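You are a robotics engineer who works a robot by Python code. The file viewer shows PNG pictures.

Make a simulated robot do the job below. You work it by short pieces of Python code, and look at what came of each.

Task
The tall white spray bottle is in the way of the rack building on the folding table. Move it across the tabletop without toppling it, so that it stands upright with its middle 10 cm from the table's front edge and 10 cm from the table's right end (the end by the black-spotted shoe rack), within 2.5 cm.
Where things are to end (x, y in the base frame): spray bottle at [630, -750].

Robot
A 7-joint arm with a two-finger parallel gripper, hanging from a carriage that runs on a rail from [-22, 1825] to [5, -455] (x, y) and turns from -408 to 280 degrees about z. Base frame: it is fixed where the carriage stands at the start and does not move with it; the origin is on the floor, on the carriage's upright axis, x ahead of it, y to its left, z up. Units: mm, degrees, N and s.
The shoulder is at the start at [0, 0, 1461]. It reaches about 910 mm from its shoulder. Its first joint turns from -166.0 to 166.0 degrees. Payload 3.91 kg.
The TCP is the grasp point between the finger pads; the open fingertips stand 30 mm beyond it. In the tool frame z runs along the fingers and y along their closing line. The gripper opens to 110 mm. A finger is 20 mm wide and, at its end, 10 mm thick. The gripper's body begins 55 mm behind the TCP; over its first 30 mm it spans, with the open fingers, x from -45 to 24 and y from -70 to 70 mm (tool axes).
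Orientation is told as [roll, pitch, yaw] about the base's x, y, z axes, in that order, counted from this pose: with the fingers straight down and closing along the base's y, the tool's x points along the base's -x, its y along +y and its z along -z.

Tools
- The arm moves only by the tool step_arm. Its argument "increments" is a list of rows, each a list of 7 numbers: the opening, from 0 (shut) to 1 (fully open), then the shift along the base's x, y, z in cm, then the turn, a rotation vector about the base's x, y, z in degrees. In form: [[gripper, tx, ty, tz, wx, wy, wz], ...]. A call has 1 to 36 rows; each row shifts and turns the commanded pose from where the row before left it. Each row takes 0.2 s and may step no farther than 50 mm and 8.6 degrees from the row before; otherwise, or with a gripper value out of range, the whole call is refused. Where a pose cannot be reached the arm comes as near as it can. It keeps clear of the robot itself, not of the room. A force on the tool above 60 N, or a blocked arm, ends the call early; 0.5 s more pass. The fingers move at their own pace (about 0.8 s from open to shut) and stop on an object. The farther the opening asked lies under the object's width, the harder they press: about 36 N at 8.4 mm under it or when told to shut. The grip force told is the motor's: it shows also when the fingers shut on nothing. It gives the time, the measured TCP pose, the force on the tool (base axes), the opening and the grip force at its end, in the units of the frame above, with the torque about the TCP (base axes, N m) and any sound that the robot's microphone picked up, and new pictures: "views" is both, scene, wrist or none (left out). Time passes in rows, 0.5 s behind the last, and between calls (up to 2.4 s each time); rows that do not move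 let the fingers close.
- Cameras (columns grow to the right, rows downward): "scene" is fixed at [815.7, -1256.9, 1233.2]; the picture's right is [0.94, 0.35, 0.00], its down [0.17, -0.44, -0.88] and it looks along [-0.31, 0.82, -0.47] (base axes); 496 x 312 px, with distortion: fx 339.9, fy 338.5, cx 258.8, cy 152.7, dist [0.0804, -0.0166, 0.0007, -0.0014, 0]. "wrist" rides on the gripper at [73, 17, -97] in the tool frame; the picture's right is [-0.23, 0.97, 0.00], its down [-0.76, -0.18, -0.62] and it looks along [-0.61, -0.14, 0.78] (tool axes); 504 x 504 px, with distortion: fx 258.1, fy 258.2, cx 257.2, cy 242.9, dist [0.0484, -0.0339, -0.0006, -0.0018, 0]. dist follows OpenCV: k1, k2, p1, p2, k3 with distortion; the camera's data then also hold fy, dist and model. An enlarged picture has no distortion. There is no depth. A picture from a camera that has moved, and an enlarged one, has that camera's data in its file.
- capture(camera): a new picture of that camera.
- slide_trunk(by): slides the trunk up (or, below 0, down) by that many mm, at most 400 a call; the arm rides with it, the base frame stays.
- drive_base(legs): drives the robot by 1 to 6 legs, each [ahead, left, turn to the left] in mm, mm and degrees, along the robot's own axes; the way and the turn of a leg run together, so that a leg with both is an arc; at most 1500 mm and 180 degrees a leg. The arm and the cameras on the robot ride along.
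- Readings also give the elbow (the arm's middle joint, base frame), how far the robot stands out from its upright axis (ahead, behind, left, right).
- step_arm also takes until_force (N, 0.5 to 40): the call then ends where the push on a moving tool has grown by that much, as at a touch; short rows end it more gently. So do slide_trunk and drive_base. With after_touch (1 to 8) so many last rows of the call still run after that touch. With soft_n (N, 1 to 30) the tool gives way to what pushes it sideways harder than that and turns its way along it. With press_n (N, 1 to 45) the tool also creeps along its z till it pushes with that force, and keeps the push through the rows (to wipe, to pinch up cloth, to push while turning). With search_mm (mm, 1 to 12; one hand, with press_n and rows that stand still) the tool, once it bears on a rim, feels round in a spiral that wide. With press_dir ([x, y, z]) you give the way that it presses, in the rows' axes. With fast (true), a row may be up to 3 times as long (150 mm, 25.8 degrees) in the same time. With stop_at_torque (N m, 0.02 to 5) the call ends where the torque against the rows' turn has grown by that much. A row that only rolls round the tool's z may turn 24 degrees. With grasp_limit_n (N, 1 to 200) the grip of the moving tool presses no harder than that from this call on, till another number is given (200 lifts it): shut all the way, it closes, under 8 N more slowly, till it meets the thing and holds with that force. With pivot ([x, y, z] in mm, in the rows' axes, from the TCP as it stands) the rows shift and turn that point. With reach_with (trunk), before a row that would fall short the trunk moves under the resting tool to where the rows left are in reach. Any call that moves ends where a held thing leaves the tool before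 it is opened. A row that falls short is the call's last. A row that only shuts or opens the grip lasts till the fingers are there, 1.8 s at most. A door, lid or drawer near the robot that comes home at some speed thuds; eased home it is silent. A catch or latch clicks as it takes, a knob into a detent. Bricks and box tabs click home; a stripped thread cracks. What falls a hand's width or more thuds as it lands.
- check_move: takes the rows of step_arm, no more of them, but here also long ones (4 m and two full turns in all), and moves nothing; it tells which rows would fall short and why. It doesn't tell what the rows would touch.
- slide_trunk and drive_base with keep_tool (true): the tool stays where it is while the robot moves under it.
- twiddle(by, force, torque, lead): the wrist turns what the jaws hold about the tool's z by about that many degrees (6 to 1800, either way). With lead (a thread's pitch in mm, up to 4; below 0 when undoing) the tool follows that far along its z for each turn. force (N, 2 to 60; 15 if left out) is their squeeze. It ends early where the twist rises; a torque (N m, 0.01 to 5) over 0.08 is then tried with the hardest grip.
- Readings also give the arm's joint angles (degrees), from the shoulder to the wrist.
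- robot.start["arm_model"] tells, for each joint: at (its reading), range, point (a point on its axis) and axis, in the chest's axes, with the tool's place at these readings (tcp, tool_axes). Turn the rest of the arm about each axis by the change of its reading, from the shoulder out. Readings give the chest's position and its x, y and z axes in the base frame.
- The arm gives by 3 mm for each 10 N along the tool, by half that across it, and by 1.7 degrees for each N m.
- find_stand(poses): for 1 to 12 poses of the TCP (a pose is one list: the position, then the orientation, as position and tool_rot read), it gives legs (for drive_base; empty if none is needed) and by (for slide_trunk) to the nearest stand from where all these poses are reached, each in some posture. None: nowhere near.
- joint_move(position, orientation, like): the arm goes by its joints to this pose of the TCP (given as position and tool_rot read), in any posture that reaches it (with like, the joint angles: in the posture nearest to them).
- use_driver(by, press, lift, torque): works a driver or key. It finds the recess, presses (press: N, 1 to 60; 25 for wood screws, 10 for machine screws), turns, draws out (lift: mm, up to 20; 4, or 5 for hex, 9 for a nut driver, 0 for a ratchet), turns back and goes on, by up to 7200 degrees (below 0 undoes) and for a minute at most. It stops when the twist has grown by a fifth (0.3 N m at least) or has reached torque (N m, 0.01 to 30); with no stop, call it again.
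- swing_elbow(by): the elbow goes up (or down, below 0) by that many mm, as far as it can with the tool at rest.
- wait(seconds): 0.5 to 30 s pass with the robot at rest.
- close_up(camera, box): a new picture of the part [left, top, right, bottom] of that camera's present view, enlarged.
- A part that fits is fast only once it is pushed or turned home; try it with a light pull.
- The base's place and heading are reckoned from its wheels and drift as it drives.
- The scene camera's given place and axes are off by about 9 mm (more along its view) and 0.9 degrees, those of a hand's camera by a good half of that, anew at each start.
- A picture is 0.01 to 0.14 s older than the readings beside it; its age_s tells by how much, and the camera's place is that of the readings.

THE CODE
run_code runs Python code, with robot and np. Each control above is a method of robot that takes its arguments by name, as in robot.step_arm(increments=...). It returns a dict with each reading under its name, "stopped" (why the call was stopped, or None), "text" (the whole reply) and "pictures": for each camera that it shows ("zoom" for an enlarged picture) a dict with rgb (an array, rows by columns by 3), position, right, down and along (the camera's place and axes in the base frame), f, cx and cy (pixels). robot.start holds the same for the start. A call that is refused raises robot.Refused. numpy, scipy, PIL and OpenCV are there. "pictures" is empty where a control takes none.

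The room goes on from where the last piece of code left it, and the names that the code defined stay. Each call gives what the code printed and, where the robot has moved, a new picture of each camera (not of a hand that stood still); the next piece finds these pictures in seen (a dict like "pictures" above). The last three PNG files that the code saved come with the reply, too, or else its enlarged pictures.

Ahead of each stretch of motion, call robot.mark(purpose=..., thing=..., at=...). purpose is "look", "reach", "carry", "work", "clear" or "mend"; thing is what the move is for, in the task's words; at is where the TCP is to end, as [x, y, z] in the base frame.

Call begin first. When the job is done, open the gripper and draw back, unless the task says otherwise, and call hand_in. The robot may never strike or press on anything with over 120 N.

Request:
begin()

```text
The code runs in /workdir/runs/start0.
time: 0.0
position: [372.1, -290.2, 1041.6]
tool_rot: [0.0, 0.0, 0.0]
ft_force: [-0.1, 0.4, 0.4]
wrist_torque: [0.0, 0.0, -0.02]
width: 109.9
grip_force: 0.1
joint angles: [39.7, 17.6, -2.1, 97.6, 0.7, -115.2, -37.4]
elbow: [111.3, -93.0, 1133.4]
trunk travel left (down, up): [-384.0, 196.0]
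robot x, y, heading: [-1.4, 0.5, -0.1]
stands out: [426.0, 100.0, 100.0, 360.0]
chest position: [-0.1, 0.1, 1461.7]
chest axes: [[1.0, 0.0, 0.0], [0.0, 1.0, 0.0], [0.0, 0.0, 1.0]]
at 0 s; pictures: scene, wrist
```

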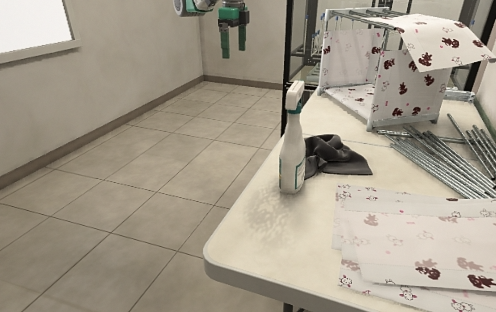

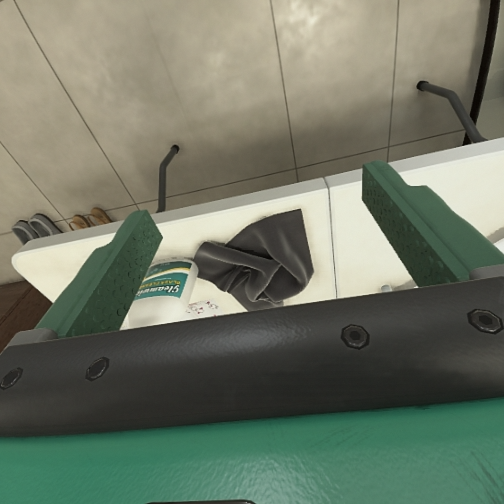

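```python
import pprint
s=robot.start
print(s.keys())
for k,p in s['pictures'].items():
    print(k,{a:(b if a!='rgb' else b.shape) for a,b in p.items()})
pprint.pprint(s['arm_model'])
z1=robot.close_up(camera='scene',box=[230,70,360,210])
z2=robot.close_up(camera='scene',box=[180,140,380,312])
z3=robot.close_up(camera='wrist',box=[0,180,250,350])
for z in (z1,z2,z3):
    print({a:(b if a!='rgb' else b.shape) for a,b in z['pictures']['zoom'].items()})
```

```text
dict_keys(['stopped', 'text', 'time', 'position', 'tool_rot', 'ft_force', 'wrist_torque', 'width', 'grip_force', 'joint angles', 'elbow', 'trunk travel left (down, up)', 'robot x, y, heading', 'stands out', 'chest position', 'chest axes', 'pictures', 'arm_model'])
scene {'position': array([  815.7, -1256.9,  1233.2]), 'right': array([0.9352, 0.3542, 0.    ]), 'down': array([ 0.1671, -0.4412, -0.8817]), 'along': array([-0.3123,  0.8246, -0.4717]), 'f': 339.9, 'cx': 258.8, 'cy': 152.7, 'fy': 338.5, 'dist': array([ 0.0804, -0.0166,  0.0007, -0.0014,  0.    ]), 'model': 'radial', 'age_s': 0.048, 'rgb': (312, 496, 3)}
wrist {'position': array([ 297.2, -272.1, 1138.6]), 'right': array([ 2.282e-01,  9.736e-01, -5.000e-04]), 'down': array([ 0.7603, -0.1779,  0.6247]), 'along': array([ 0.6082, -0.143 , -0.7808]), 'f': 258.1, 'cx': 257.2, 'cy': 242.9, 'fy': 258.2, 'dist': array([ 0.0484, -0.0339, -0.0006, -0.0018,  0.    ]), 'model': 'radial', 'age_s': 0.025, 'rgb': (504, 504, 3)}
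{'at': [39.69, 17.58, -2.1, 97.64, 0.7, -115.17, -37.41],
 'axis': [[0.0, 0.0, -1.0],
          [-0.6387, -0.7695, 0.0],
          [0.2324, -0.1929, -0.9533],
          [-0.6114, -0.7913, 0.0111],
          [0.7188, -0.5494, 0.4259],
          [-0.6073, -0.7945, 0.0],
          [0.0006, -0.0005, -1.0]],
 'point': [[0.0, 0.0, 102.8],
           [0.0, 0.0, 0.0],
           [24.8, -20.6, -101.7],
           [111.0, -90.4, -327.7],
           [202.7, -161.0, -314.7],
           [371.0, -289.7, -214.9],
           [371.0, -289.7, -284.9]],
 'range': [[-164.0, 164.0],
           [-66.0, 124.0],
           [-147.0, 147.0],
           [2.0, 147.0],
           [-164.0, 164.0],
           [-115.0, 115.0],
           [-172.0, 172.0]],
 'slides': [False, False, False, False, False, False, False],
 'tcp': [371.1, -289.8, -419.9],
 'tool_axes': [[-1.0, -0.0002, -0.0006],
               [-0.0002, 1.0, -0.0005],
               [0.0006, -0.0005, -1.0]]}
{'position': array([  815.7, -1256.9,  1233.2]), 'right': array([0.9352, 0.3542, 0.    ]), 'down': array([ 0.1671, -0.4412, -0.8817]), 'along': array([-0.3123,  0.8246, -0.4717]), 'f': 756.6, 'cx': 168.0, 'cy': 183.9, 'age_s': 0.048, 'rgb': (312, 496, 3)}
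{'position': array([  815.7, -1256.9,  1233.2]), 'right': array([0.9352, 0.3542, 0.    ]), 'down': array([ 0.1671, -0.4412, -0.8817]), 'along': array([-0.3123,  0.8246, -0.4717]), 'f': 623.0, 'cx': 209.6, 'cy': 23.3, 'age_s': 0.048, 'rgb': (312, 496, 3)}
{'position': array([ 297.2, -272.1, 1138.6]), 'right': array([ 2.282e-01,  9.736e-01, -5.000e-04]), 'down': array([ 0.7603, -0.1779,  0.6247]), 'along': array([ 0.6082, -0.143 , -0.7808]), 'f': 528.8, 'cx': 518.3, 'cy': 207.1, 'age_s': 0.025, 'rgb': (504, 504, 3)}
at 0 s; pictures: 002_zoom.png, 003_zoom.png, 004_zoom.png
```

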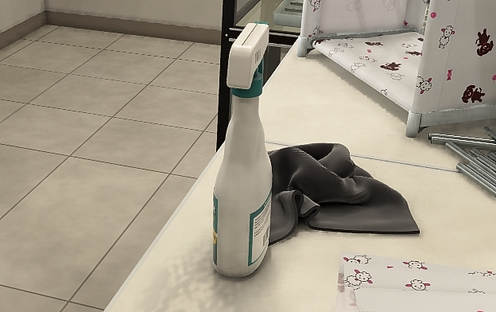

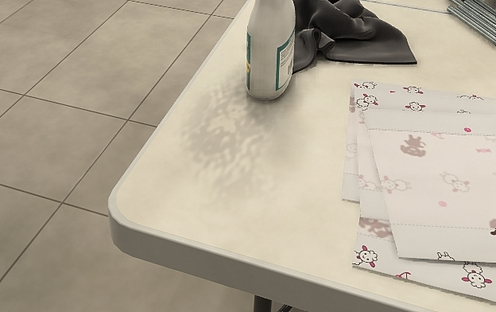

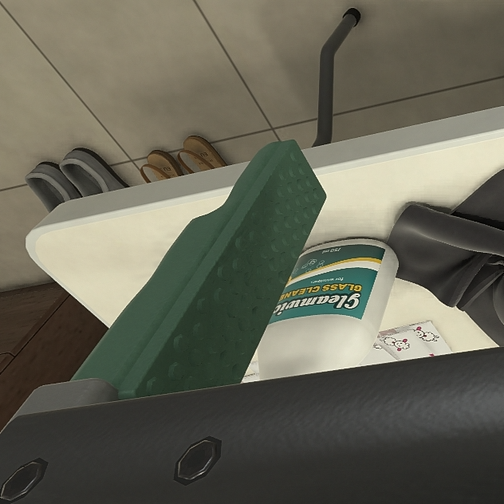

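```python
from PIL import Image, ImageDraw
import cv2
def ray(p,u,v):
    if 'dist' in p and p.get('dist') is not None:
        K=np.array([[p['f'],0,p['cx']],[0,p.get('fy',p['f']),p['cy']],[0,0,1.]])
        x,y=cv2.undistortPoints(np.array([[[u,v]]],float),K,np.array(p['dist'],float))[0,0]
    else:
        x=(u-p['cx'])/p['f'];y=(v-p['cy'])/p['f']
    d=p['along']+x*p['right']+y*p['down']
    return p['position'].astype(float),d/np.linalg.norm(d)
def onz(p,u,v,z):
    o,d=ray(p,u,v);return o+d*(z-o[2])/d[2]
def proj(p,P):
    P=np.atleast_2d(np.array(P,float))-p['position']
    x=P@p['right']/(P@p['along']);y=P@p['down']/(P@p['along'])
    if p.get('dist') is not None:
        k1,k2,p1,p2,k3=p['dist'];r2=x*x+y*y;f=1+k1*r2+k2*r2*r2+k3*r2**3
        x,y=x*f+2*p1*x*y+p2*(r2+2*x*x),y*f+p1*(r2+2*y*y)+2*p2*x*y
    return np.c_[p['cx']+p['f']*x,p['cy']+p.get('fy',p['f'])*y]
def tri(rs):
    A=np.zeros((3,3));b=np.zeros(3)
    for o,d in rs:
        M=np.eye(3)-np.outer(d,d);A+=M;b+=M@o
    X=np.linalg.solve(A,b)
    return X,[float(np.linalg.norm(np.cross(X-o,d))) for o,d in rs]
def save(p,name,k=2,grid=False):
    im=Image.fromarray(p['rgb']).resize((p['rgb'].shape[1]*k,p['rgb'].shape[0]*k),Image.LANCZOS)
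    if grid:
        d=ImageDraw.Draw(im)
        for u in range(0,p['rgb'].shape[1],50):
            d.line([((u+.5)*k,0),((u+.5)*k,8)],fill=(255,0,0));d.text(((u+.5)*k+2,8),str(u),fill=(255,0,0))
        for v in range(0,p['rgb'].shape[0],50):
            d.line([(0,(v+.5)*k),(8,(v+.5)*k)],fill=(255,0,0));d.text((10,(v+.5)*k),str(v),fill=(255,0,0))
    im.save(name);return im
S0=s['pictures']['scene'];W0=s['pictures']['wrist']
Z1,Z2,Z3=[z['pictures']['zoom'] for z in (z1,z2,z3)]
ZH=robot.close_up(camera='scene',box=[255,75,335,127])['pictures']['zoom']
ZB=robot.close_up(camera='scene',box=[250,140,340,200])['pictures']['zoom']
ZW=robot.close_up(camera='wrist',box=[120,160,350,340])['pictures']['zoom']
save(ZH,'a.png');save(ZB,'b.png');save(ZW,'c.png')
```

```text
at 0 s; pictures: a.png, b.png, c.png
```

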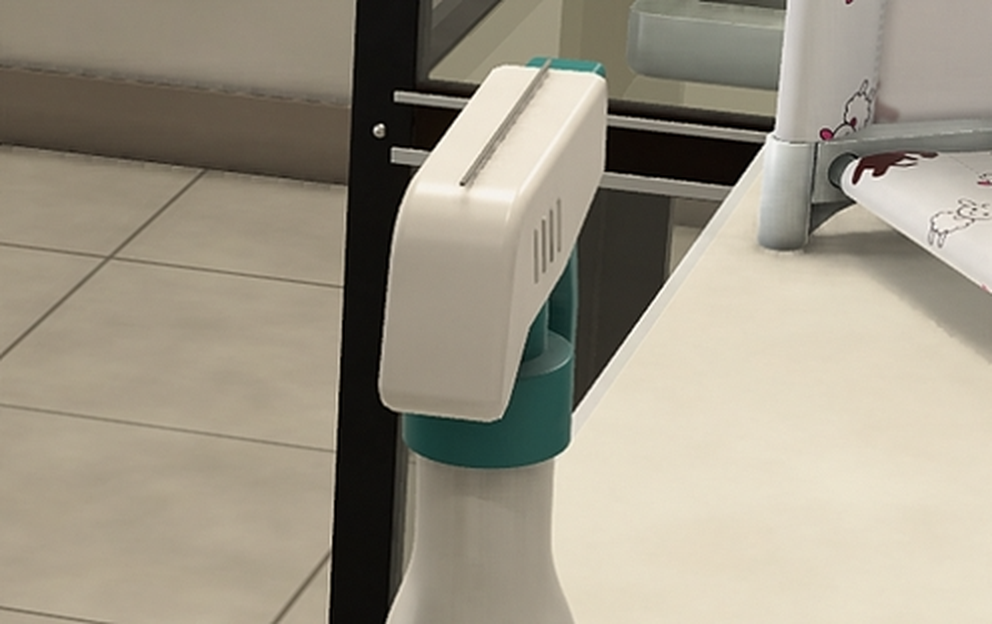

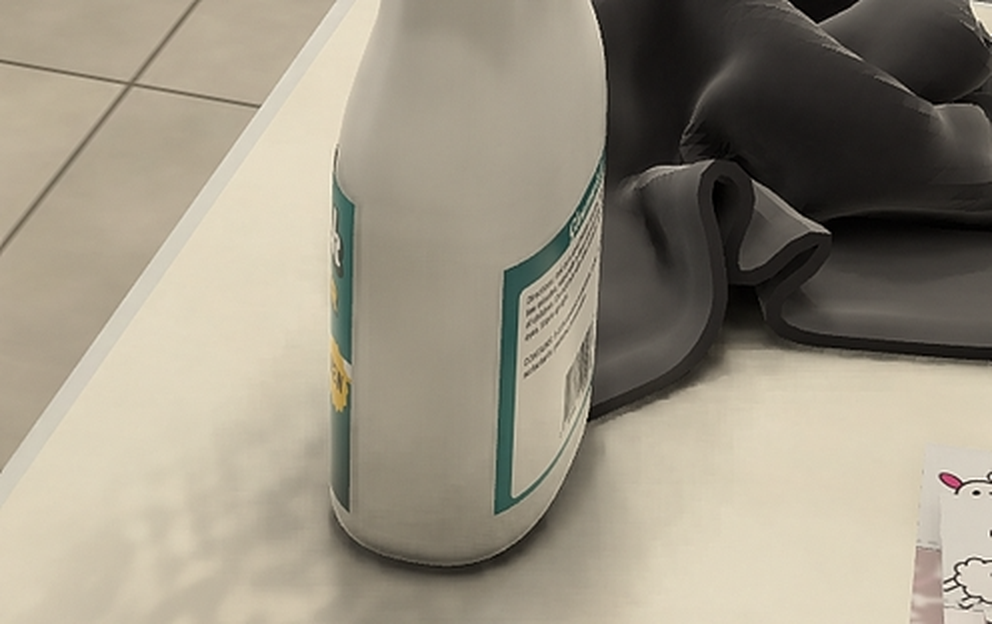

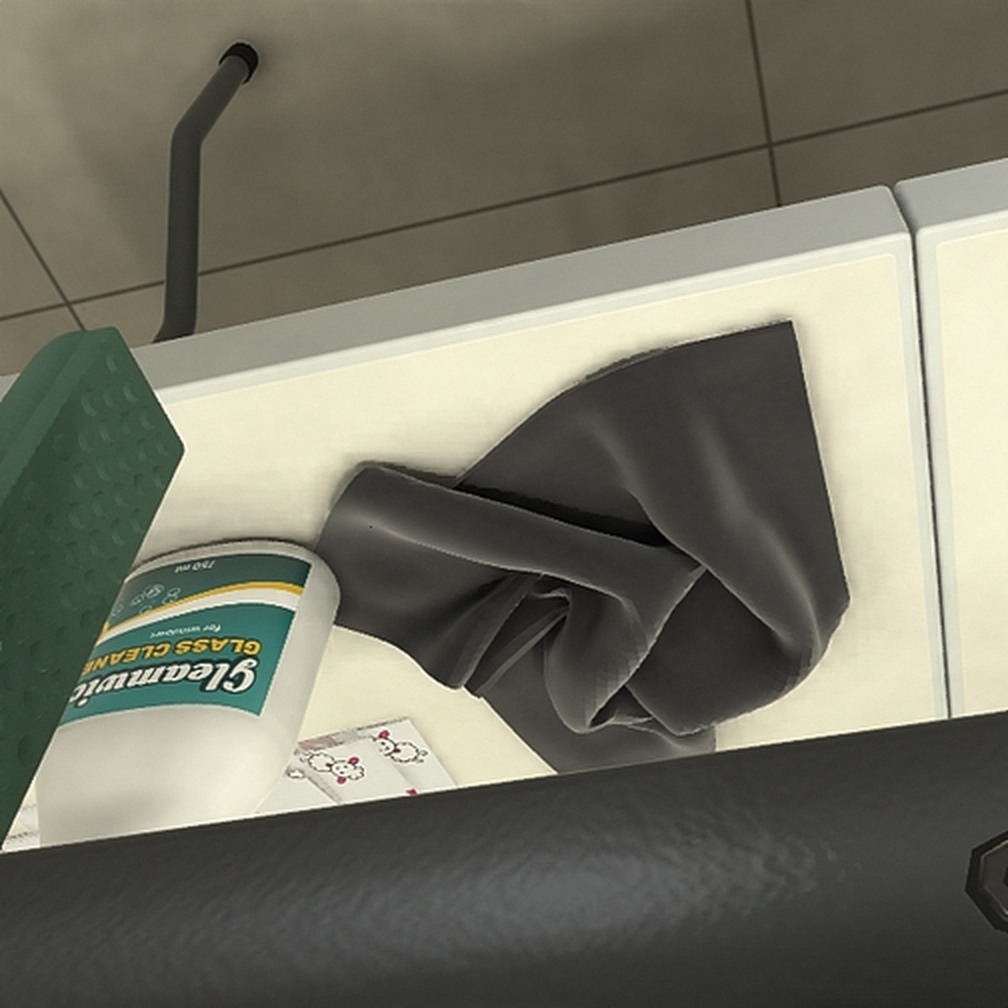

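```python
np.set_printoptions(precision=1,suppress=True)
print(tri([ray(ZW,408/2,718/2),ray(ZB,928/2,444/2)]))
for z in (700,720,740,760):
    print(z)
    print(' edge w',onz(ZW,160/2,392/2,z),onz(ZW,905/2,235/2,z), onz(Z3,50,225,z))
    print(' edge s',onz(ZB,0,472/2,z),onz(ZB,337/2,0,z),onz(Z2,113,188,z))
    print(' end s',onz(Z2,135,233,z),onz(Z2,390,305,z),' end w',onz(Z3,35,265,z),onz(Z3,100,323,z))
    print(' bottle near s',onz(ZB,440/2,566/2,z),' w front',onz(ZW,200/2,544/2,z), onz(ZW,310/2,548/2,z))
# finger check
print(proj(S0,[[372,-290+55,1012],[372,-290-55,1012]]))
ZG=robot.close_up(camera='scene',box=[165,0,275,70])['pictures']['zoom']
im=save(ZG,'a.png');d=ImageDraw.Draw(im)
for x in(-10,10):
  for y in (-65,-55,55,65):
    u,v=(proj(ZG,[372.1+x,-290.2+y,1011.6])[0]+.5)*2
    d.ellipse([u-2,v-2,u+2,v+2],fill='red')
im.save('a.png')
```

```text
(array([ 742.6, -482.4,  743.6]), [2.06984469375274, 2.0698446937527635])
700
 edge w [ 545.5 -540.3  700. ] [ 543.4 -197.4  700. ] [ 546.7 -856.3  700. ]
 edge s [ 501.  -519.8  700. ] [ 497.8 -208.   700. ] [ 503.2 -762.9  700. ]
 end s [ 560.3 -817.2  700. ] [ 836.6 -811.1  700. ]  end w [ 594.7 -920.4  700. ] [ 702.3 -921.1  700. ]
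 bottle near s [ 625.2 -519.8  700. ]  w front [ 637.9 -564.2  700. ] [ 653.5 -509.8  700. ]
720
 edge w [ 534.2 -528.1  720. ] [ 532.1 -200.8  720. ] [ 535.3 -829.7  720. ]
 edge s [ 512.8 -547.4  720. ] [ 509.7 -247.4  720. ] [ 514.9 -781.4  720. ]
 end s [ 569.9 -833.7  720. ] [ 835.8 -827.8  720. ]  end w [ 581.1 -890.8  720. ] [ 683.8 -891.5  720. ]
 bottle near s [ 632.4 -547.5  720. ]  w front [ 622.4 -550.9  720. ] [ 637.3 -499.   720. ]
740
 edge w [ 522.9 -515.9  740. ] [ 520.9 -204.2  740. ] [ 523.9 -803.   740. ]
 edge s [ 524.6 -575.1  740. ] [ 521.6 -286.7  740. ] [ 526.6 -799.9  740. ]
 end s [ 579.5 -850.2  740. ] [ 835.  -844.6  740. ]  end w [ 567.6 -861.3  740. ] [ 665.3 -861.9  740. ]
 bottle near s [ 639.5 -575.1  740. ]  w front [ 606.9 -537.6  740. ] [ 621.  -488.2  740. ]
760
 edge w [ 511.5 -503.6  760. ] [ 509.7 -207.6  760. ] [ 512.6 -776.4  760. ]
 edge s [ 536.4 -602.7  760. ] [ 533.5 -326.1  760. ] [ 538.3 -818.4  760. ]
 end s [ 589.1 -866.7  760. ] [ 834.2 -861.3  760. ]  end w [ 554.  -831.7  760. ] [ 646.9 -832.3  760. ]
 bottle near s [ 646.6 -602.8  760. ]  w front [ 591.3 -524.3  760. ] [ 604.8 -477.3  760. ]
[[242.   49.1]
 [227.1  56.3]]
at 0 s; pictures: a.png
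```

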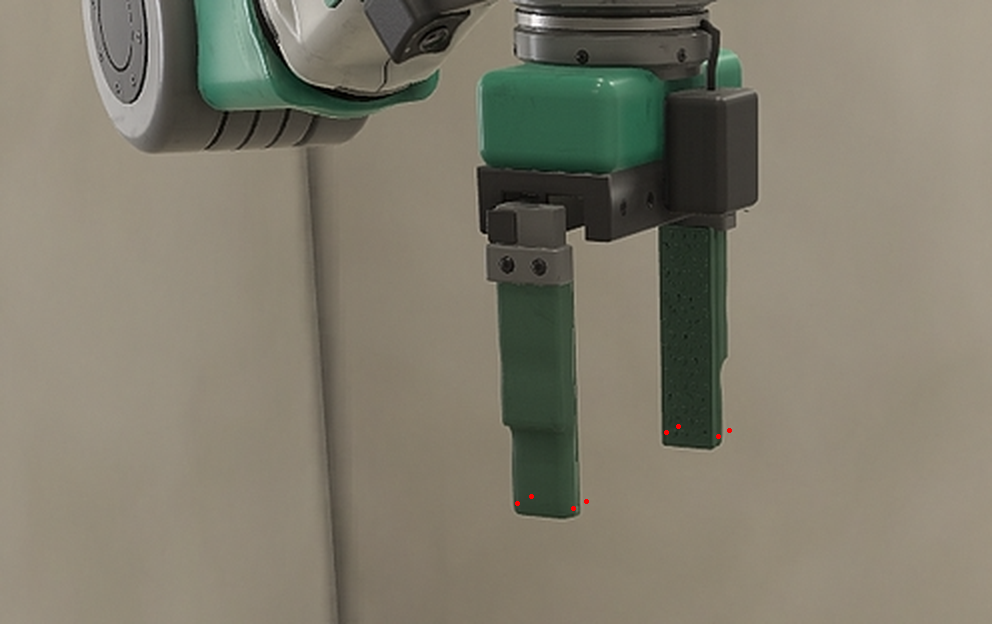

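```python
def ony(p,u,v,y):
    o,d=ray(p,u,v);return o+d*(y-o[1])/d[1]
for y in (-540,-530,-520):
    print(y,'collar bottom L,R',ony(ZH,405/2,433/2,y),ony(ZH,571/2,436/2,y),'collar top R',ony(ZH,572/2,350/2,y),'neck',ony(ZH,416/2,520/2,y),ony(ZH,553/2,520/2,y))
for z in (1000,1010,1020,1030):
    a=onz(ZH,463/2,184/2,z);b=onz(ZH,548/2,60/2,z)
    print(z,'ridge',a,b,np.degrees(np.arctan2(*(b-a)[1::-1])),'top corners',onz(ZH,415/2,185/2,z-3),onz(ZH,520/2,195/2,z-3),onz(ZH,495/2,67/2,z-3),onz(ZH,603/2,76/2,z-3))
for yaw in (90,-90):
  for roll in (0,):
    r=robot.find_stand(poses=[[634,-530,1070,0,0,yaw],[634,-530,985,0,0,yaw],[630,-750,1010,0,0,yaw],[630,-750,985,0,0,yaw],[630,-750,1080,0,0,yaw]])
    print(yaw,r['text'])
```

```text
-540 collar bottom L,R [ 614.9 -540.   946. ] [ 647.7 -540.   949.9] collar top R [ 646.9 -540.   967.1] neck [ 617.9 -540.   928.3] [ 645.2 -540.   932.3]
-530 collar bottom L,R [ 612.1 -530.   942. ] [ 645.4 -530.   946. ] collar top R [ 644.5 -530.   963.4] neck [ 615.1 -530.   924.1] [ 642.8 -530.   928.1]
-520 collar bottom L,R [ 609.3 -520.   938. ] [ 643. -520.  942.] collar top R [ 642.2 -520.   959.7] neck [ 612.4 -520.   919.8] [ 640.5 -520.   923.9]
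1000 ridge [ 626.6 -549.3 1000. ] [ 620.6 -465.  1000. ] 94.10265269928976 top corners [ 615.9 -544.   997. ] [ 635.9 -542.8  997. ] [ 609.2 -463.5  997. ] [ 631.4 -462.   997. ]
1010 ridge [ 634.7 -579.6 1010. ] [ 628.9 -499.  1010. ] 94.1026526992897 top corners [ 624.4 -574.1 1007. ] [ 643.5 -573.  1007. ] [ 618.  -497.1 1007. ] [ 639.2 -495.6 1007. ]
1020 ridge [ 642.8 -610.  1020. ] [ 637.3 -532.9 1020. ] 94.10265269928973 top corners [ 632.9 -604.3 1017. ] [ 651.1 -603.3 1017. ] [ 626.7 -530.7 1017. ] [ 647.  -529.3 1017. ]
1030 ridge [ 650.9 -640.3 1030. ] [ 645.7 -566.9 1030. ] 94.10265269928968 top corners [ 641.3 -634.5 1027. ] [ 658.7 -633.5 1027. ] [ 635.5 -564.3 1027. ] [ 654.8 -563.  1027. ]
90 legs: None
by: None
-90 legs: None
by: None
at 0 s; pictures: scene, wrist
```

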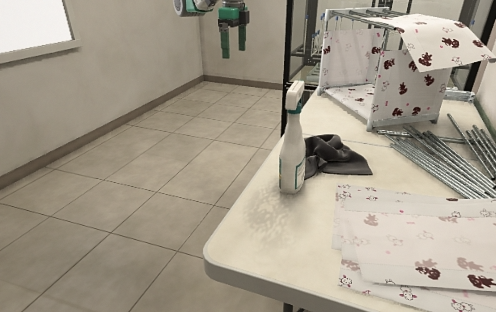

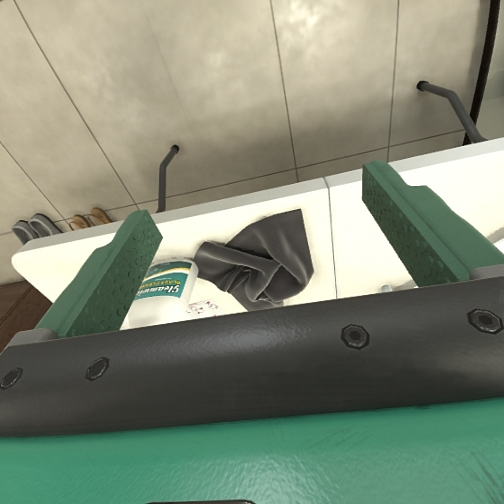

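```python
from scipy.spatial.transform import Rotation as Ro
from scipy.optimize import least_squares
am=s['arm_model'];Q0=np.array(am['at']);AX=np.array(am['axis']);PT=np.array(am['point']);RG=np.array(am['range'])
R0=np.diag([-1.,1,-1])
def fk(q):
    R=np.eye(3);t=np.zeros(3);pts=[]
    for i in range(7):
        pts.append(R@PT[i]+t)
        Ri=Ro.from_rotvec(AX[i]/np.linalg.norm(AX[i])*np.radians(q[i]-Q0[i])).as_matrix()
        t=t+R@(PT[i]-Ri@PT[i]);R=R@Ri
    return R@np.array(am['tcp'])+t,R@np.array(am['tool_axes']).T,np.array(pts)
for j4 in (2,10,20,30,40,50,60,70):
    q=Q0.copy();q[3]=j4;print(j4,round(np.linalg.norm(fk(q)[2][5])),end='; ')
print()
def ori(side,lean,head):
    # lean: fingers tip toward -y ; head: extra yaw
    return Ro.from_euler('z',head,degrees=True)*Ro.from_euler('x',-lean,degrees=True)*Ro.from_euler('z',side,degrees=True)
for side in (90,-90):
  for lean in (20,25,30):
    for dy in (0,18):
        a=ori(side,lean,4);b=ori(side,lean,4+dy)
        ea=list(a.as_euler('xyz',degrees=True));eb=list(b.as_euler('xyz',degrees=True))
        zb=b.as_matrix()@R0[:,2]
        r=robot.find_stand(poses=[[627,-500,1060]+ea,[629,-525,998]+ea,[630,-745,1025]+eb,[630,-745,995]+eb,[625,-715,1065]+eb])
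        print(side,lean,dy,zb*100,round(np.linalg.norm(np.array([630,-745,995])-205*zb-[5,-450,1461])),r['text'].replace('\n',' '))
```

```text
2 701; 10 704; 20 702; 30 696; 40 684; 50 666; 60 644; 70 617; 
90 20 0 [  2.4 -34.1 -94. ] 714 legs: [[5.3, -452.0, 0.0]] by: -200.0
90 20 18 [ 12.8 -31.7 -94. ] 697 legs: [[5.3, -452.0, 0.0]] by: -200.0
90 25 0 [  2.9 -42.2 -90.6] 711 legs: [[5.3, -452.0, 0.0]] by: -200.0
90 25 18 [ 15.8 -39.2 -90.6] 690 legs: [[5.3, -452.0, 0.0]] by: -200.0
90 30 0 [  3.5 -49.9 -86.6] 709 legs: [[5.3, -452.0, 0.0]] by: -200.0
90 30 18 [ 18.7 -46.4 -86.6] 684 legs: [[5.3, -452.0, 0.0]] by: -200.0
-90 20 0 [  2.4 -34.1 -94. ] 714 legs: [[5.3, -452.0, 0.0]] by: -200.0
-90 20 18 [ 12.8 -31.7 -94. ] 697 legs: [[5.3, -452.0, 0.0]] by: -200.0
-90 25 0 [  2.9 -42.2 -90.6] 711 legs: [[5.3, -452.0, 0.0]] by: -200.0
-90 25 18 [ 15.8 -39.2 -90.6] 690 legs: [[5.3, -452.0, 0.0]] by: -200.0
-90 30 0 [  3.5 -49.9 -86.6] 709 legs: [[5.3, -452.0, 0.0]] by: -200.0
-90 30 18 [ 18.7 -46.4 -86.6] 684 legs: [[5.3, -452.0, 0.0]] by: -200.0
at 0 s; pictures: scene, wrist
```

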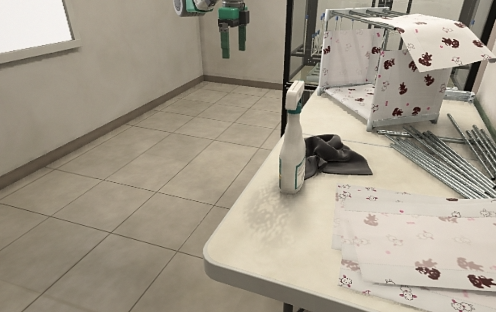

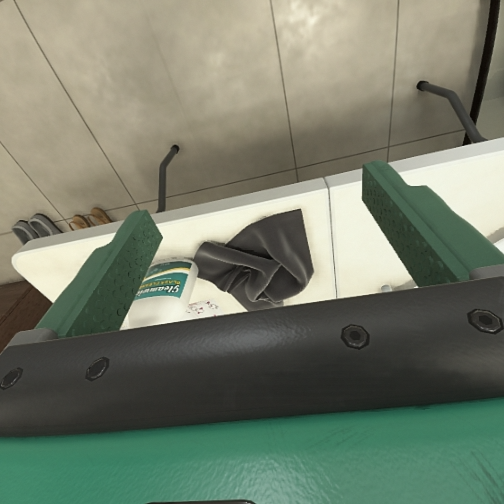

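```python
robot.mark(purpose='reach',thing='spray bottle',at=[629,-525,998])
r=robot.drive_base(legs=[[-113,-443,30]])
print(r['text'])
```

```text
time: 2.9
position: [470.8, -517.3, 1041.4]
tool_rot: [0.1, 0.0, 29.8]
ft_force: [0.7, -0.5, -0.5]
wrist_torque: [0.0, -0.01, 0.01]
width: 109.9
grip_force: 0.0
joint angles: [39.7, 17.6, -2.1, 97.6, 0.7, -115.2, -37.4]
elbow: [143.8, -471.7, 1132.4]
trunk travel left (down, up): [-384.0, 196.0]
robot x, y, heading: [5.6, -451.0, 30.2]
stands out: [426.0, 100.0, 100.0, 360.0]
chest position: [5.4, -451.0, 1462.4]
chest axes: [[0.8667, 0.4989, 0.0], [-0.4989, 0.8667, 0.0], [0.0, 0.0, 1.0]]
at 3 s; pictures: scene, wrist
```

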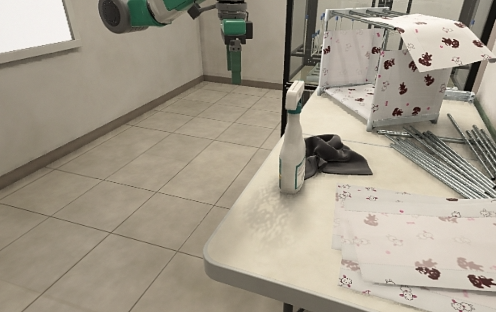

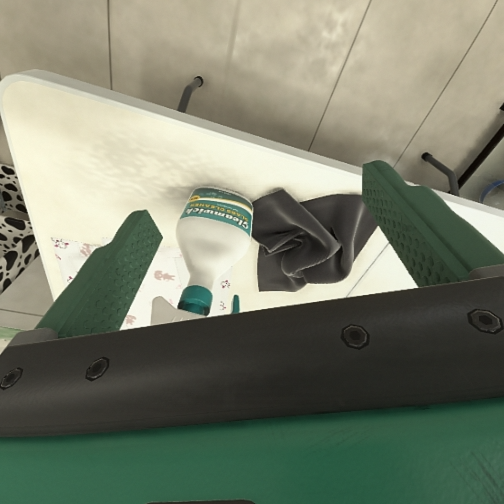

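```python
W1=seen['wrist'];cur=r
ZW1=robot.close_up(camera='wrist',box=[130,175,290,335])['pictures']['zoom']
ZW2=robot.close_up(camera='wrist',box=[0,50,280,330])['pictures']['zoom']
save(ZW1,'a.png');save(ZW2,'b.png')
def Rtool(r): return Ro.from_euler('xyz',r['tool_rot'],degrees=True).as_matrix()@R0
def dots(p,P,name,k=2):
    im=save(p,name,k);d=ImageDraw.Draw(im)
    for u,v in (proj(p,P)+.5)*k: d.ellipse([u-2,v-2,u+2,v+2],fill='red')
    im.save(name)
def tips(r):
    w=r['width']/2
    return np.array([np.array(r['position'])+Rtool(r)@[x,y,30] for x in(-10,10) for y in (-w-10,-w,w,w+10)])
ZG=robot.close_up(camera='scene',box=[190,25,330,115])['pictures']['zoom']
dots(ZG,tips(cur),'c.png')
```

```text
at 3 s; pictures: a.png, b.png, c.png
```

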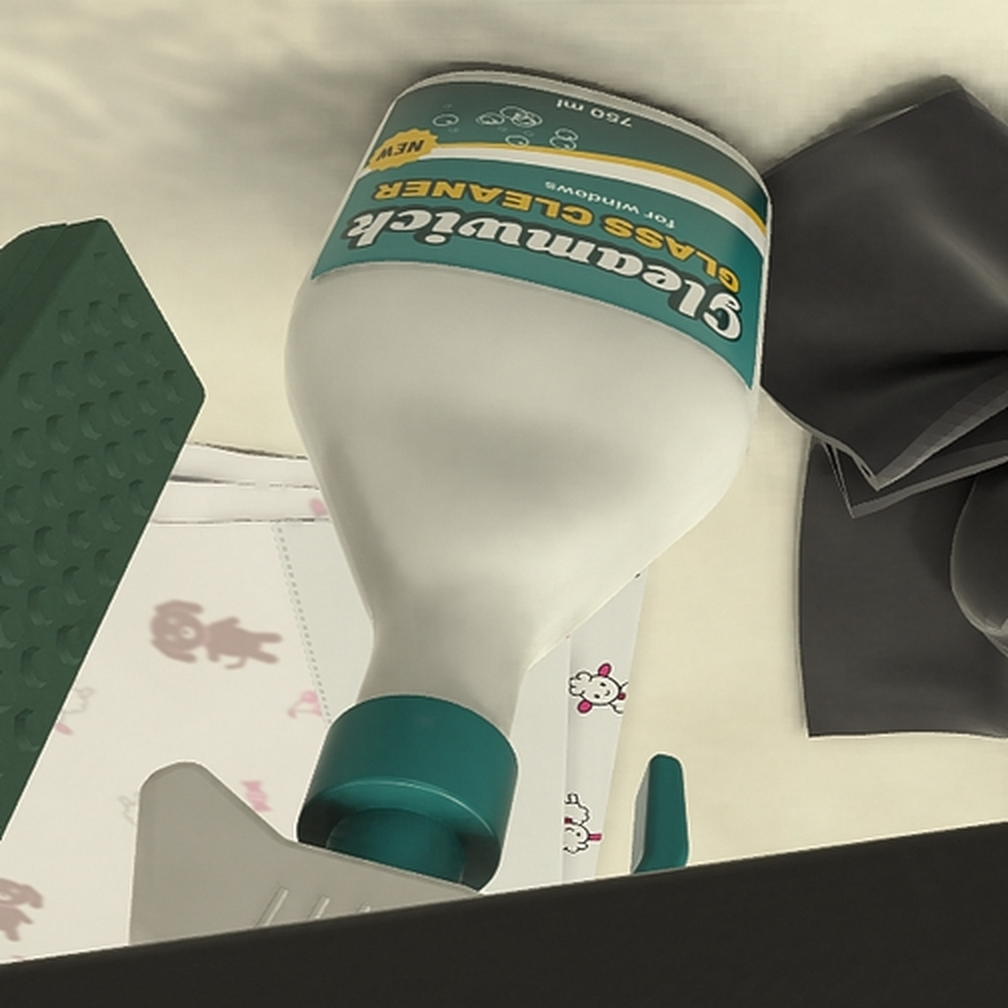

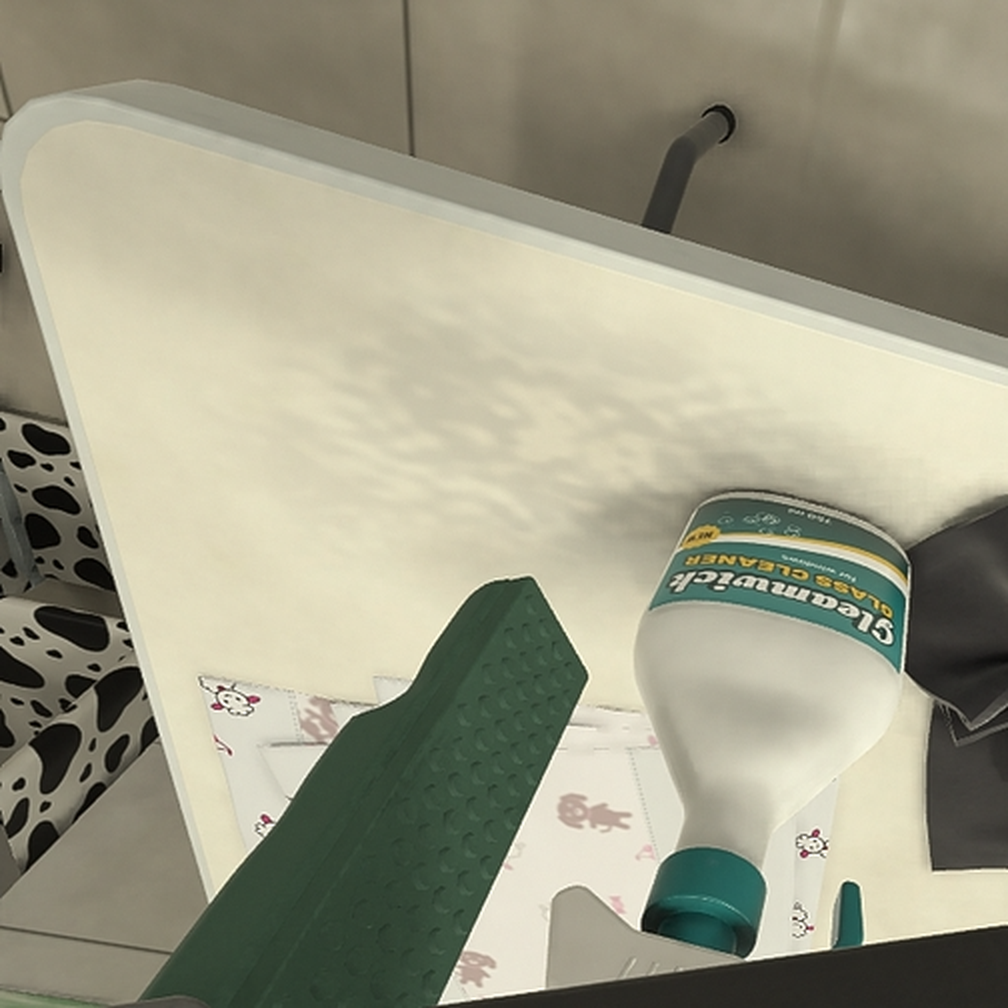

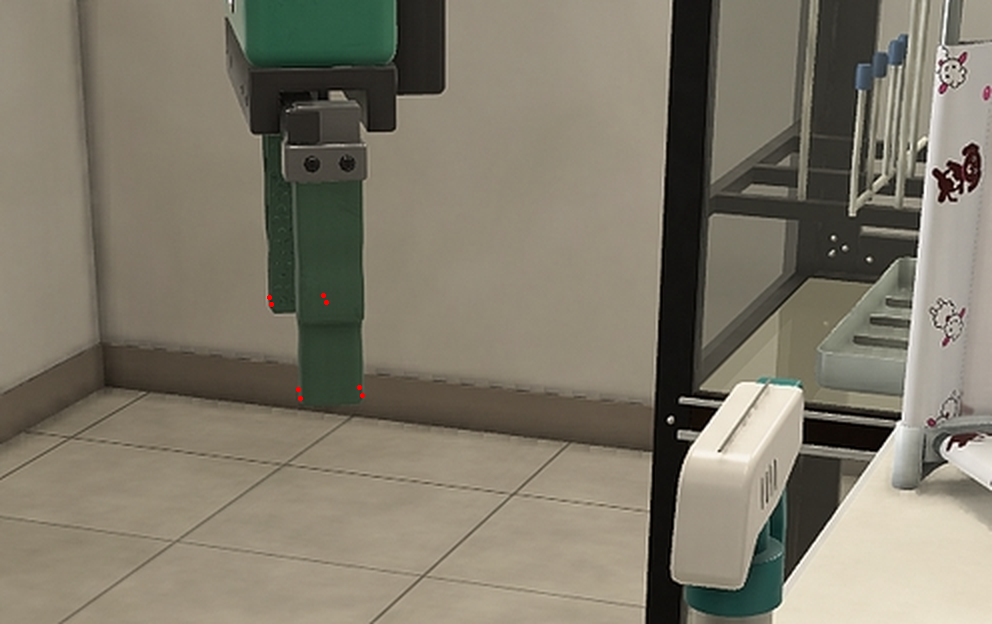

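```python
def onx(p,u,v,x):
    o,d=ray(p,u,v);return o+d*(x-o[0])/d[0]
print('collar top',tri([ray(ZW1,400/2,843/2),ray(ZH,490/2,347/2)]))
print('collar bot',tri([ray(ZW1,421/2,757/2),ray(ZH,488/2,434/2)]))
print('tail',tri([ray(ZW1,160/2,768/2),ray(ZH,384/2,405/2)]))
print('head lower edge',onx(ZW1,295/2,843/2,617),onx(ZW1,480/2,893/2,615),'trigger',onx(ZW1,665/2,757/2,625))
print('table',[onz(ZW2,u/2,v/2,741) for u,v in [(200,132),(950,355),(30,285),(200,880)]])
print('sheet',onz(ZW2,198/2,677/2,741),onz(Z2,352,266,741))
print('base front',[onz(ZW1,u/2,v/2,743) for u,v in [(440,75),(590,84),(730,142)]])
print('label top',tri([ray(ZW1,311/2,281/2),ray(ZB,354/2,206/2)]),tri([ray(ZW1,752/2,390/2),ray(ZW,262/2,716/2)]))
def rows_path(r,pts,Rend,g0,g1,n,rotfrac=1.0):
    # smooth Bezier from the present pose
    from math import comb
    P=np.array([r['position']]+list(pts),float);m=len(P)-1
    t=np.linspace(0,1,n+1);sm=t*t*(3-2*t)
    X=sum(comb(m,i)*(sm**i*(1-sm)**(m-i))[:,None]*P[i] for i in range(m+1))
    rv=np.zeros(3) if Rend is None else (Rend*Ro.from_euler('xyz',r['tool_rot'],degrees=True).inv()).as_rotvec(degrees=True)
    tr=np.clip(t/rotfrac,0,1);sr=tr*tr*(3-2*tr)
    return [[float(g0+(g1-g0)*t[i+1])]+list(map(float,(X[i+1]-X[i])/10))+list(map(float,rv*(sr[i+1]-sr[i]))) for i in range(n)]
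def sim(r,rows):
    p=np.array(r['position'],float);R=Ro.from_euler('xyz',r['tool_rot'],degrees=True)
    for w in rows:
        p=p+np.array(w[1:4])*10;R=Ro.from_rotvec(w[4:],degrees=True)*R
        T=tips({'position':p,'tool_rot':R.as_euler('xyz',degrees=True),'width':110*w[0]})
        print(p,round(np.linalg.norm(w[4:]),1),'tips xmax,zmin',T[:,0].max().round(),T[:,2].min().round())
Rg=ori(90,25,4);tz=Rg.as_matrix()@R0[:,2]
G=np.array([628,-523,998.]);PRE=G-62*tz
rows=rows_path(cur,[[540,-500,1072],PRE],Rg,.65,.65,13)
sim(cur,rows);print(robot.check_move(increments=rows)['text'])
```

```text
collar top (array([ 632.2, -537.1,  967.4]), [3.201058473501844, 3.201058473501858])
collar bot (array([ 632.5, -536.7,  949.3]), [2.8059947088026607, 2.8059947088026505])
tail (array([ 623.2, -576.5,  968.2]), [3.145007585566684, 3.1450075855665753])
head lower edge [ 617.  -551.1  985.4] [ 615.  -522.5  989.8] trigger [ 625.  -493.8  948.4]
table [array([ 527.3, -778.9,  741. ]), array([ 524.6, -488.6,  741. ]), array([ 606.2, -854.3,  741. ]), array([ 989.8, -853.1,  741. ])]
sheet [ 806.7 -824.7  741. ] [ 795.5 -813.9  741. ]
base front [array([ 616.1, -570.7,  743. ]), array([ 607.2, -532.1,  743. ]), array([ 613.1, -491.9,  743. ])]
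label top (array([ 618.4, -582.5,  840.3]), [1.730492087591194, 1.7304920875913241]) (array([ 614.9, -482.8,  847.2]), [0.9419612468138537, 0.941961246813975])
[ 473.1 -516.7 1042.4] 1.2 tips xmax,zmin 505.0 1012.0
[ 479.7 -515.2 1045.1] 3.2 tips xmax,zmin 513.0 1014.0
[ 489.8 -512.9 1048.8] 4.9 tips xmax,zmin 525.0 1017.0
[ 502.9 -510.2 1052.7] 6.2 tips xmax,zmin 541.0 1020.0
[ 518.3 -507.4 1056.3] 7.1 tips xmax,zmin 559.0 1023.0
[ 535.4 -504.8 1059. ] 7.7 tips xmax,zmin 578.0 1025.0
[ 553.2 -502.4 1060.5] 7.9 tips xmax,zmin 598.0 1026.0
[ 571.1 -500.5 1060.7] 7.7 tips xmax,zmin 617.0 1027.0
[ 588.1 -499.  1059.8] 7.1 tips xmax,zmin 634.0 1026.0
[ 603.2 -498.  1058.1] 6.2 tips xmax,zmin 650.0 1025.0
[ 615.3 -497.3 1056.3] 4.9 tips xmax,zmin 661.0 1024.0
[ 623.3 -497.  1054.8] 3.2 tips xmax,zmin 670.0 1023.0
[ 626.2 -496.9 1054.2] 1.2 tips xmax,zmin 673.0 1023.0
every row is in reach
at 3 s; pictures: scene, wrist
```

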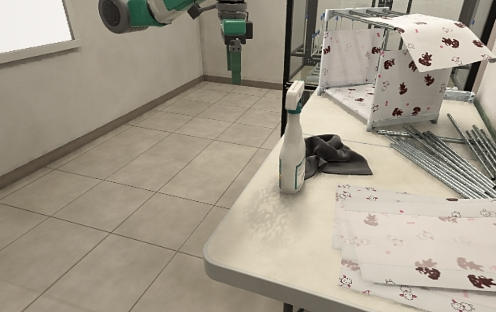

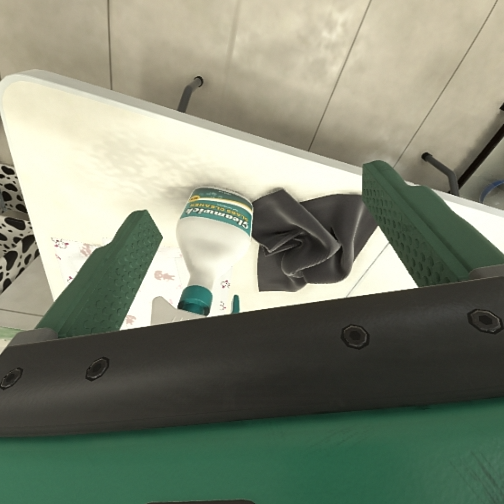

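```python
G=np.array([631.5,-531,1000.]);PRE=G-68*tz
rows=rows_path(cur,[[540,-505,1078],PRE],Rg,1,.62,13)
robot.mark(purpose='reach',thing='spray bottle',at=list(map(float,G)))
r=robot.step_arm(increments=rows);print(r['text'])
if not r['stopped']:
    r=robot.slide_trunk(by=-170,keep_tool=True);print(r['text'])
cur=r
ZG=robot.close_up(camera='scene',box=[235,35,375,125])['pictures']['zoom']
dots(ZG,tips(cur),'c.png')
```

```text
time: 6.0
position: [630.0, -502.8, 1061.6]
tool_rot: [-0.2, 24.9, 94.1]
ft_force: [0.1, -0.7, -0.7]
wrist_torque: [-0.04, 0.01, 0.03]
width: 67.7
grip_force: 0.1
joint angles: [48.4, 51.5, -50.2, 55.0, 12.8, -99.5, -76.2]
elbow: [292.7, -516.2, 1261.0]
joints allow a turn about the tool's z of: [270.0, -110.0]
trunk travel left (down, up): [-384.0, 196.0]
robot x, y, heading: [5.6, -451.5, 30.2]
stands out: [604.0, 100.0, 100.0, 394.0]
chest position: [5.4, -451.4, 1462.8]
chest axes: [[0.8665, 0.4991, -0.0001], [-0.4991, 0.8665, 0.0], [0.0001, 0.0, 1.0]]
time: 9.0
position: [629.8, -502.9, 1061.9]
tool_rot: [-0.3, 24.9, 94.1]
ft_force: [-0.5, 0.5, 1.0]
wrist_torque: [0.0, -0.01, -0.01]
width: 67.7
grip_force: 0.1
joint angles: [56.4, 68.5, -63.2, 68.5, 35.0, -115.1, -69.8]
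elbow: [318.8, -569.7, 1176.2]
trunk travel left (down, up): [-214.0, 366.0]
robot x, y, heading: [5.6, -451.5, 30.2]
stands out: [600.0, 98.0, 98.0, 394.0]
chest position: [4.6, -450.9, 1293.5]
chest axes: [[0.8666, 0.4991, -0.0001], [-0.4991, 0.8666, -0.0001], [0.0, 0.0001, 1.0]]
at 9 s; pictures: scene, wrist, c.png
```

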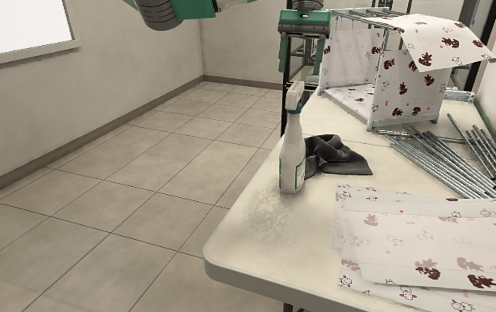

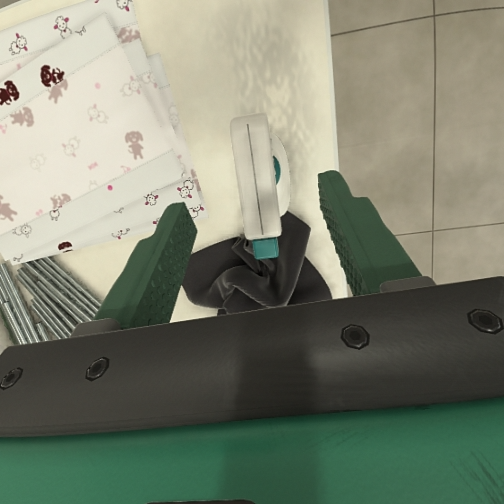

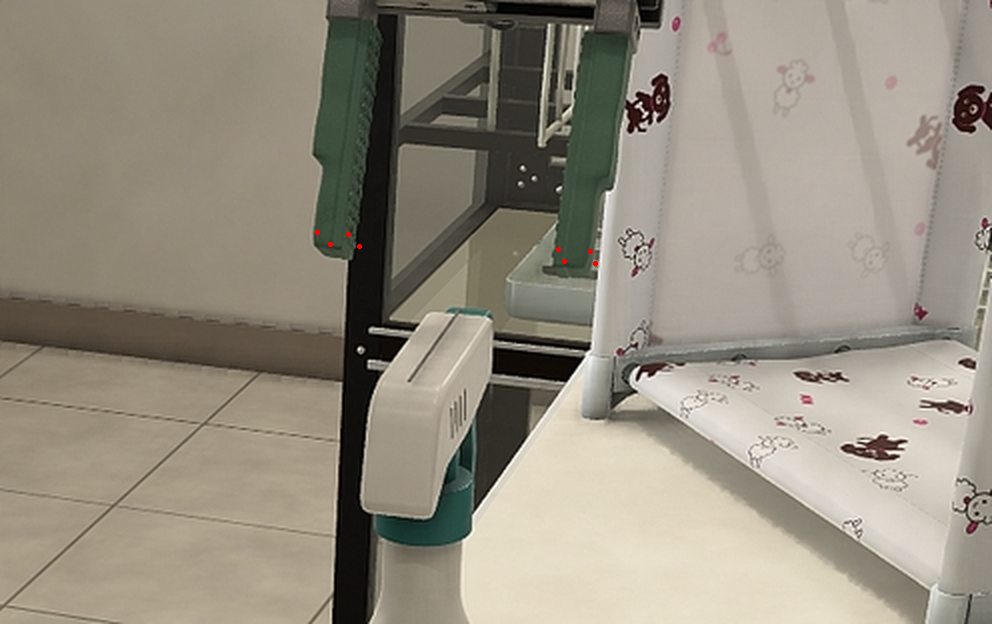

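```python
W2=seen['wrist']
ZW3=robot.close_up(camera='wrist',box=[150,90,360,300])['pictures']['zoom']
dots(ZW3,tips(cur),'a.png')
print(robot.check_move(increments=[[.6,.15,-2.8,-6.2,0,0,0],[0,0,0,3,0,0,0],[0,-.2,-21.5,0,0,0,8],[0,0,0,-3.5,0,0,0],[1,-.6,3.5,8,0,0,0]])['text'])
```

```text
every row is in reach
at 9 s; pictures: scene, wrist, a.png
```

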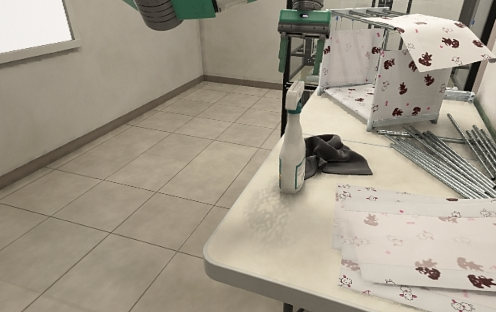

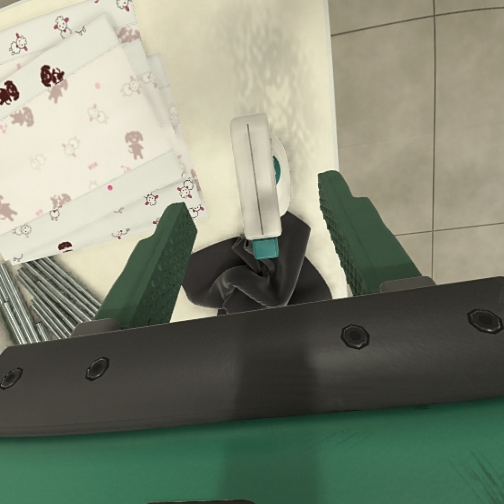

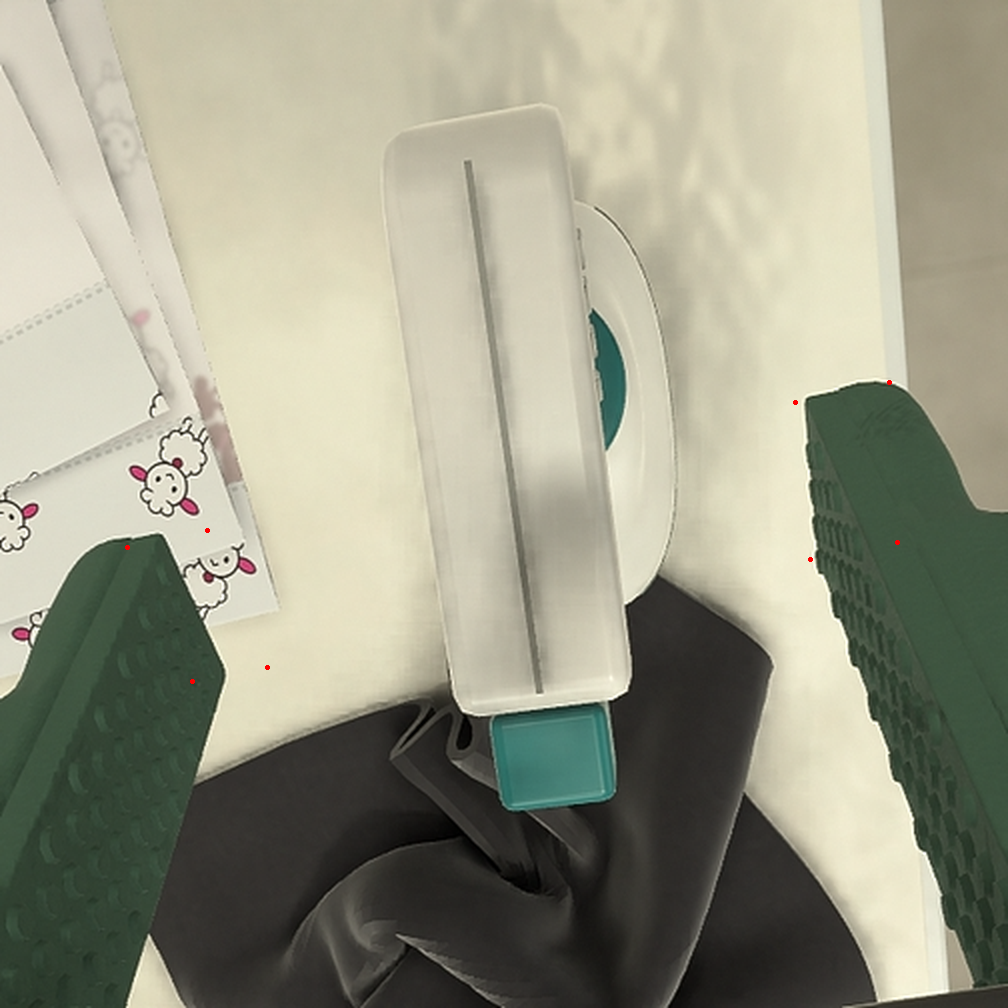

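```python
k=ZH['f']/ZG['f']
a=tri([ray(ZW3,(468+16)/2,161/2),ray(ZH,(463+4*k)/2,(184-8*k)/2)])
b=tri([ray(ZW3,(540+16)/2,693/2),ray(ZH,(548+4*k)/2,(60-8*k)/2)])
print(a,b,np.degrees(np.arctan2(*(b[0]-a[0])[1::-1])))
print('collar edge',onz(ZW3,(626+15)/2,385/2,960))
print('body',[onz(ZW3,(u+14)/2,v/2,750) for u,v in [(590,203),(672,400),(640,595)]])
print('head sides',onz(ZW3,(412+16)/2,420/2,1002),onz(ZW3,(596+16)/2,400/2,1002))
print('edge',onz(ZW3,(884+12)/2,10/2,738),onz(ZW3,(905+12)/2,370/2,738))
```

```text
(array([ 631. , -562.3, 1007. ]), [0.25504432924620996, 0.25504432924625753]) (array([ 629.4, -492.5, 1011.1]), [0.7955660199475341, 0.7955660199475211]) 91.33834360592526
collar edge [ 613.7 -532.8  960. ]
body [array([ 618.5, -594.9,  750. ]), array([ 599. , -530.5,  750. ]), array([ 616.5, -467.5,  750. ])]
head sides [ 643.8 -531.3 1002. ] [ 618.  -530.4 1002. ]
edge [ 522.1 -638.7  738. ] [ 522.2 -529.7  738. ]
at 9 s; pictures: none, as the robot has not moved
```

```python
G=np.array([630.5,-529,1001.]);Rg=ori(90,25,1.5)
rows=rows_path(cur,[G],Rg,.62,.42,6)+[[0,0,0,0,0,0,0]]
robot.mark(purpose='reach',thing='spray bottle',at=list(map(float,G)))
r=robot.step_arm(increments=rows);print(r['text']);cur=r;grasp=r
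ZG=robot.close_up(camera='scene',box=[235,50,365,135])['pictures']['zoom'];save(ZG,'a.png')
ZB2=robot.close_up(camera='scene',box=[250,140,340,200])['pictures']['zoom'];save(ZB2,'b.png')
```

```text
time: 11.1
position: [631.4, -528.2, 1000.1]
tool_rot: [-0.3, 24.9, 91.3]
ft_force: [0.8, 0.0, -0.3]
wrist_torque: [0.03, -0.3, -0.04]
width: 24.0
grip_force: 36.8
joint angles: [57.8, 64.1, -64.6, 64.3, 31.8, -109.0, -69.4]
elbow: [308.4, -575.3, 1149.3]
joints allow a turn about the tool's z of: [270.0, -110.0]
trunk travel left (down, up): [-214.0, 366.0]
robot x, y, heading: [5.6, -451.5, 30.2]
stands out: [594.0, 98.0, 98.0, 410.0]
chest position: [4.8, -450.8, 1293.7]
chest axes: [[0.8665, 0.4991, 0.0001], [-0.4991, 0.8665, -0.0001], [-0.0001, 0.0, 1.0]]
at 11 s; pictures: scene, wrist, a.png, b.png
```

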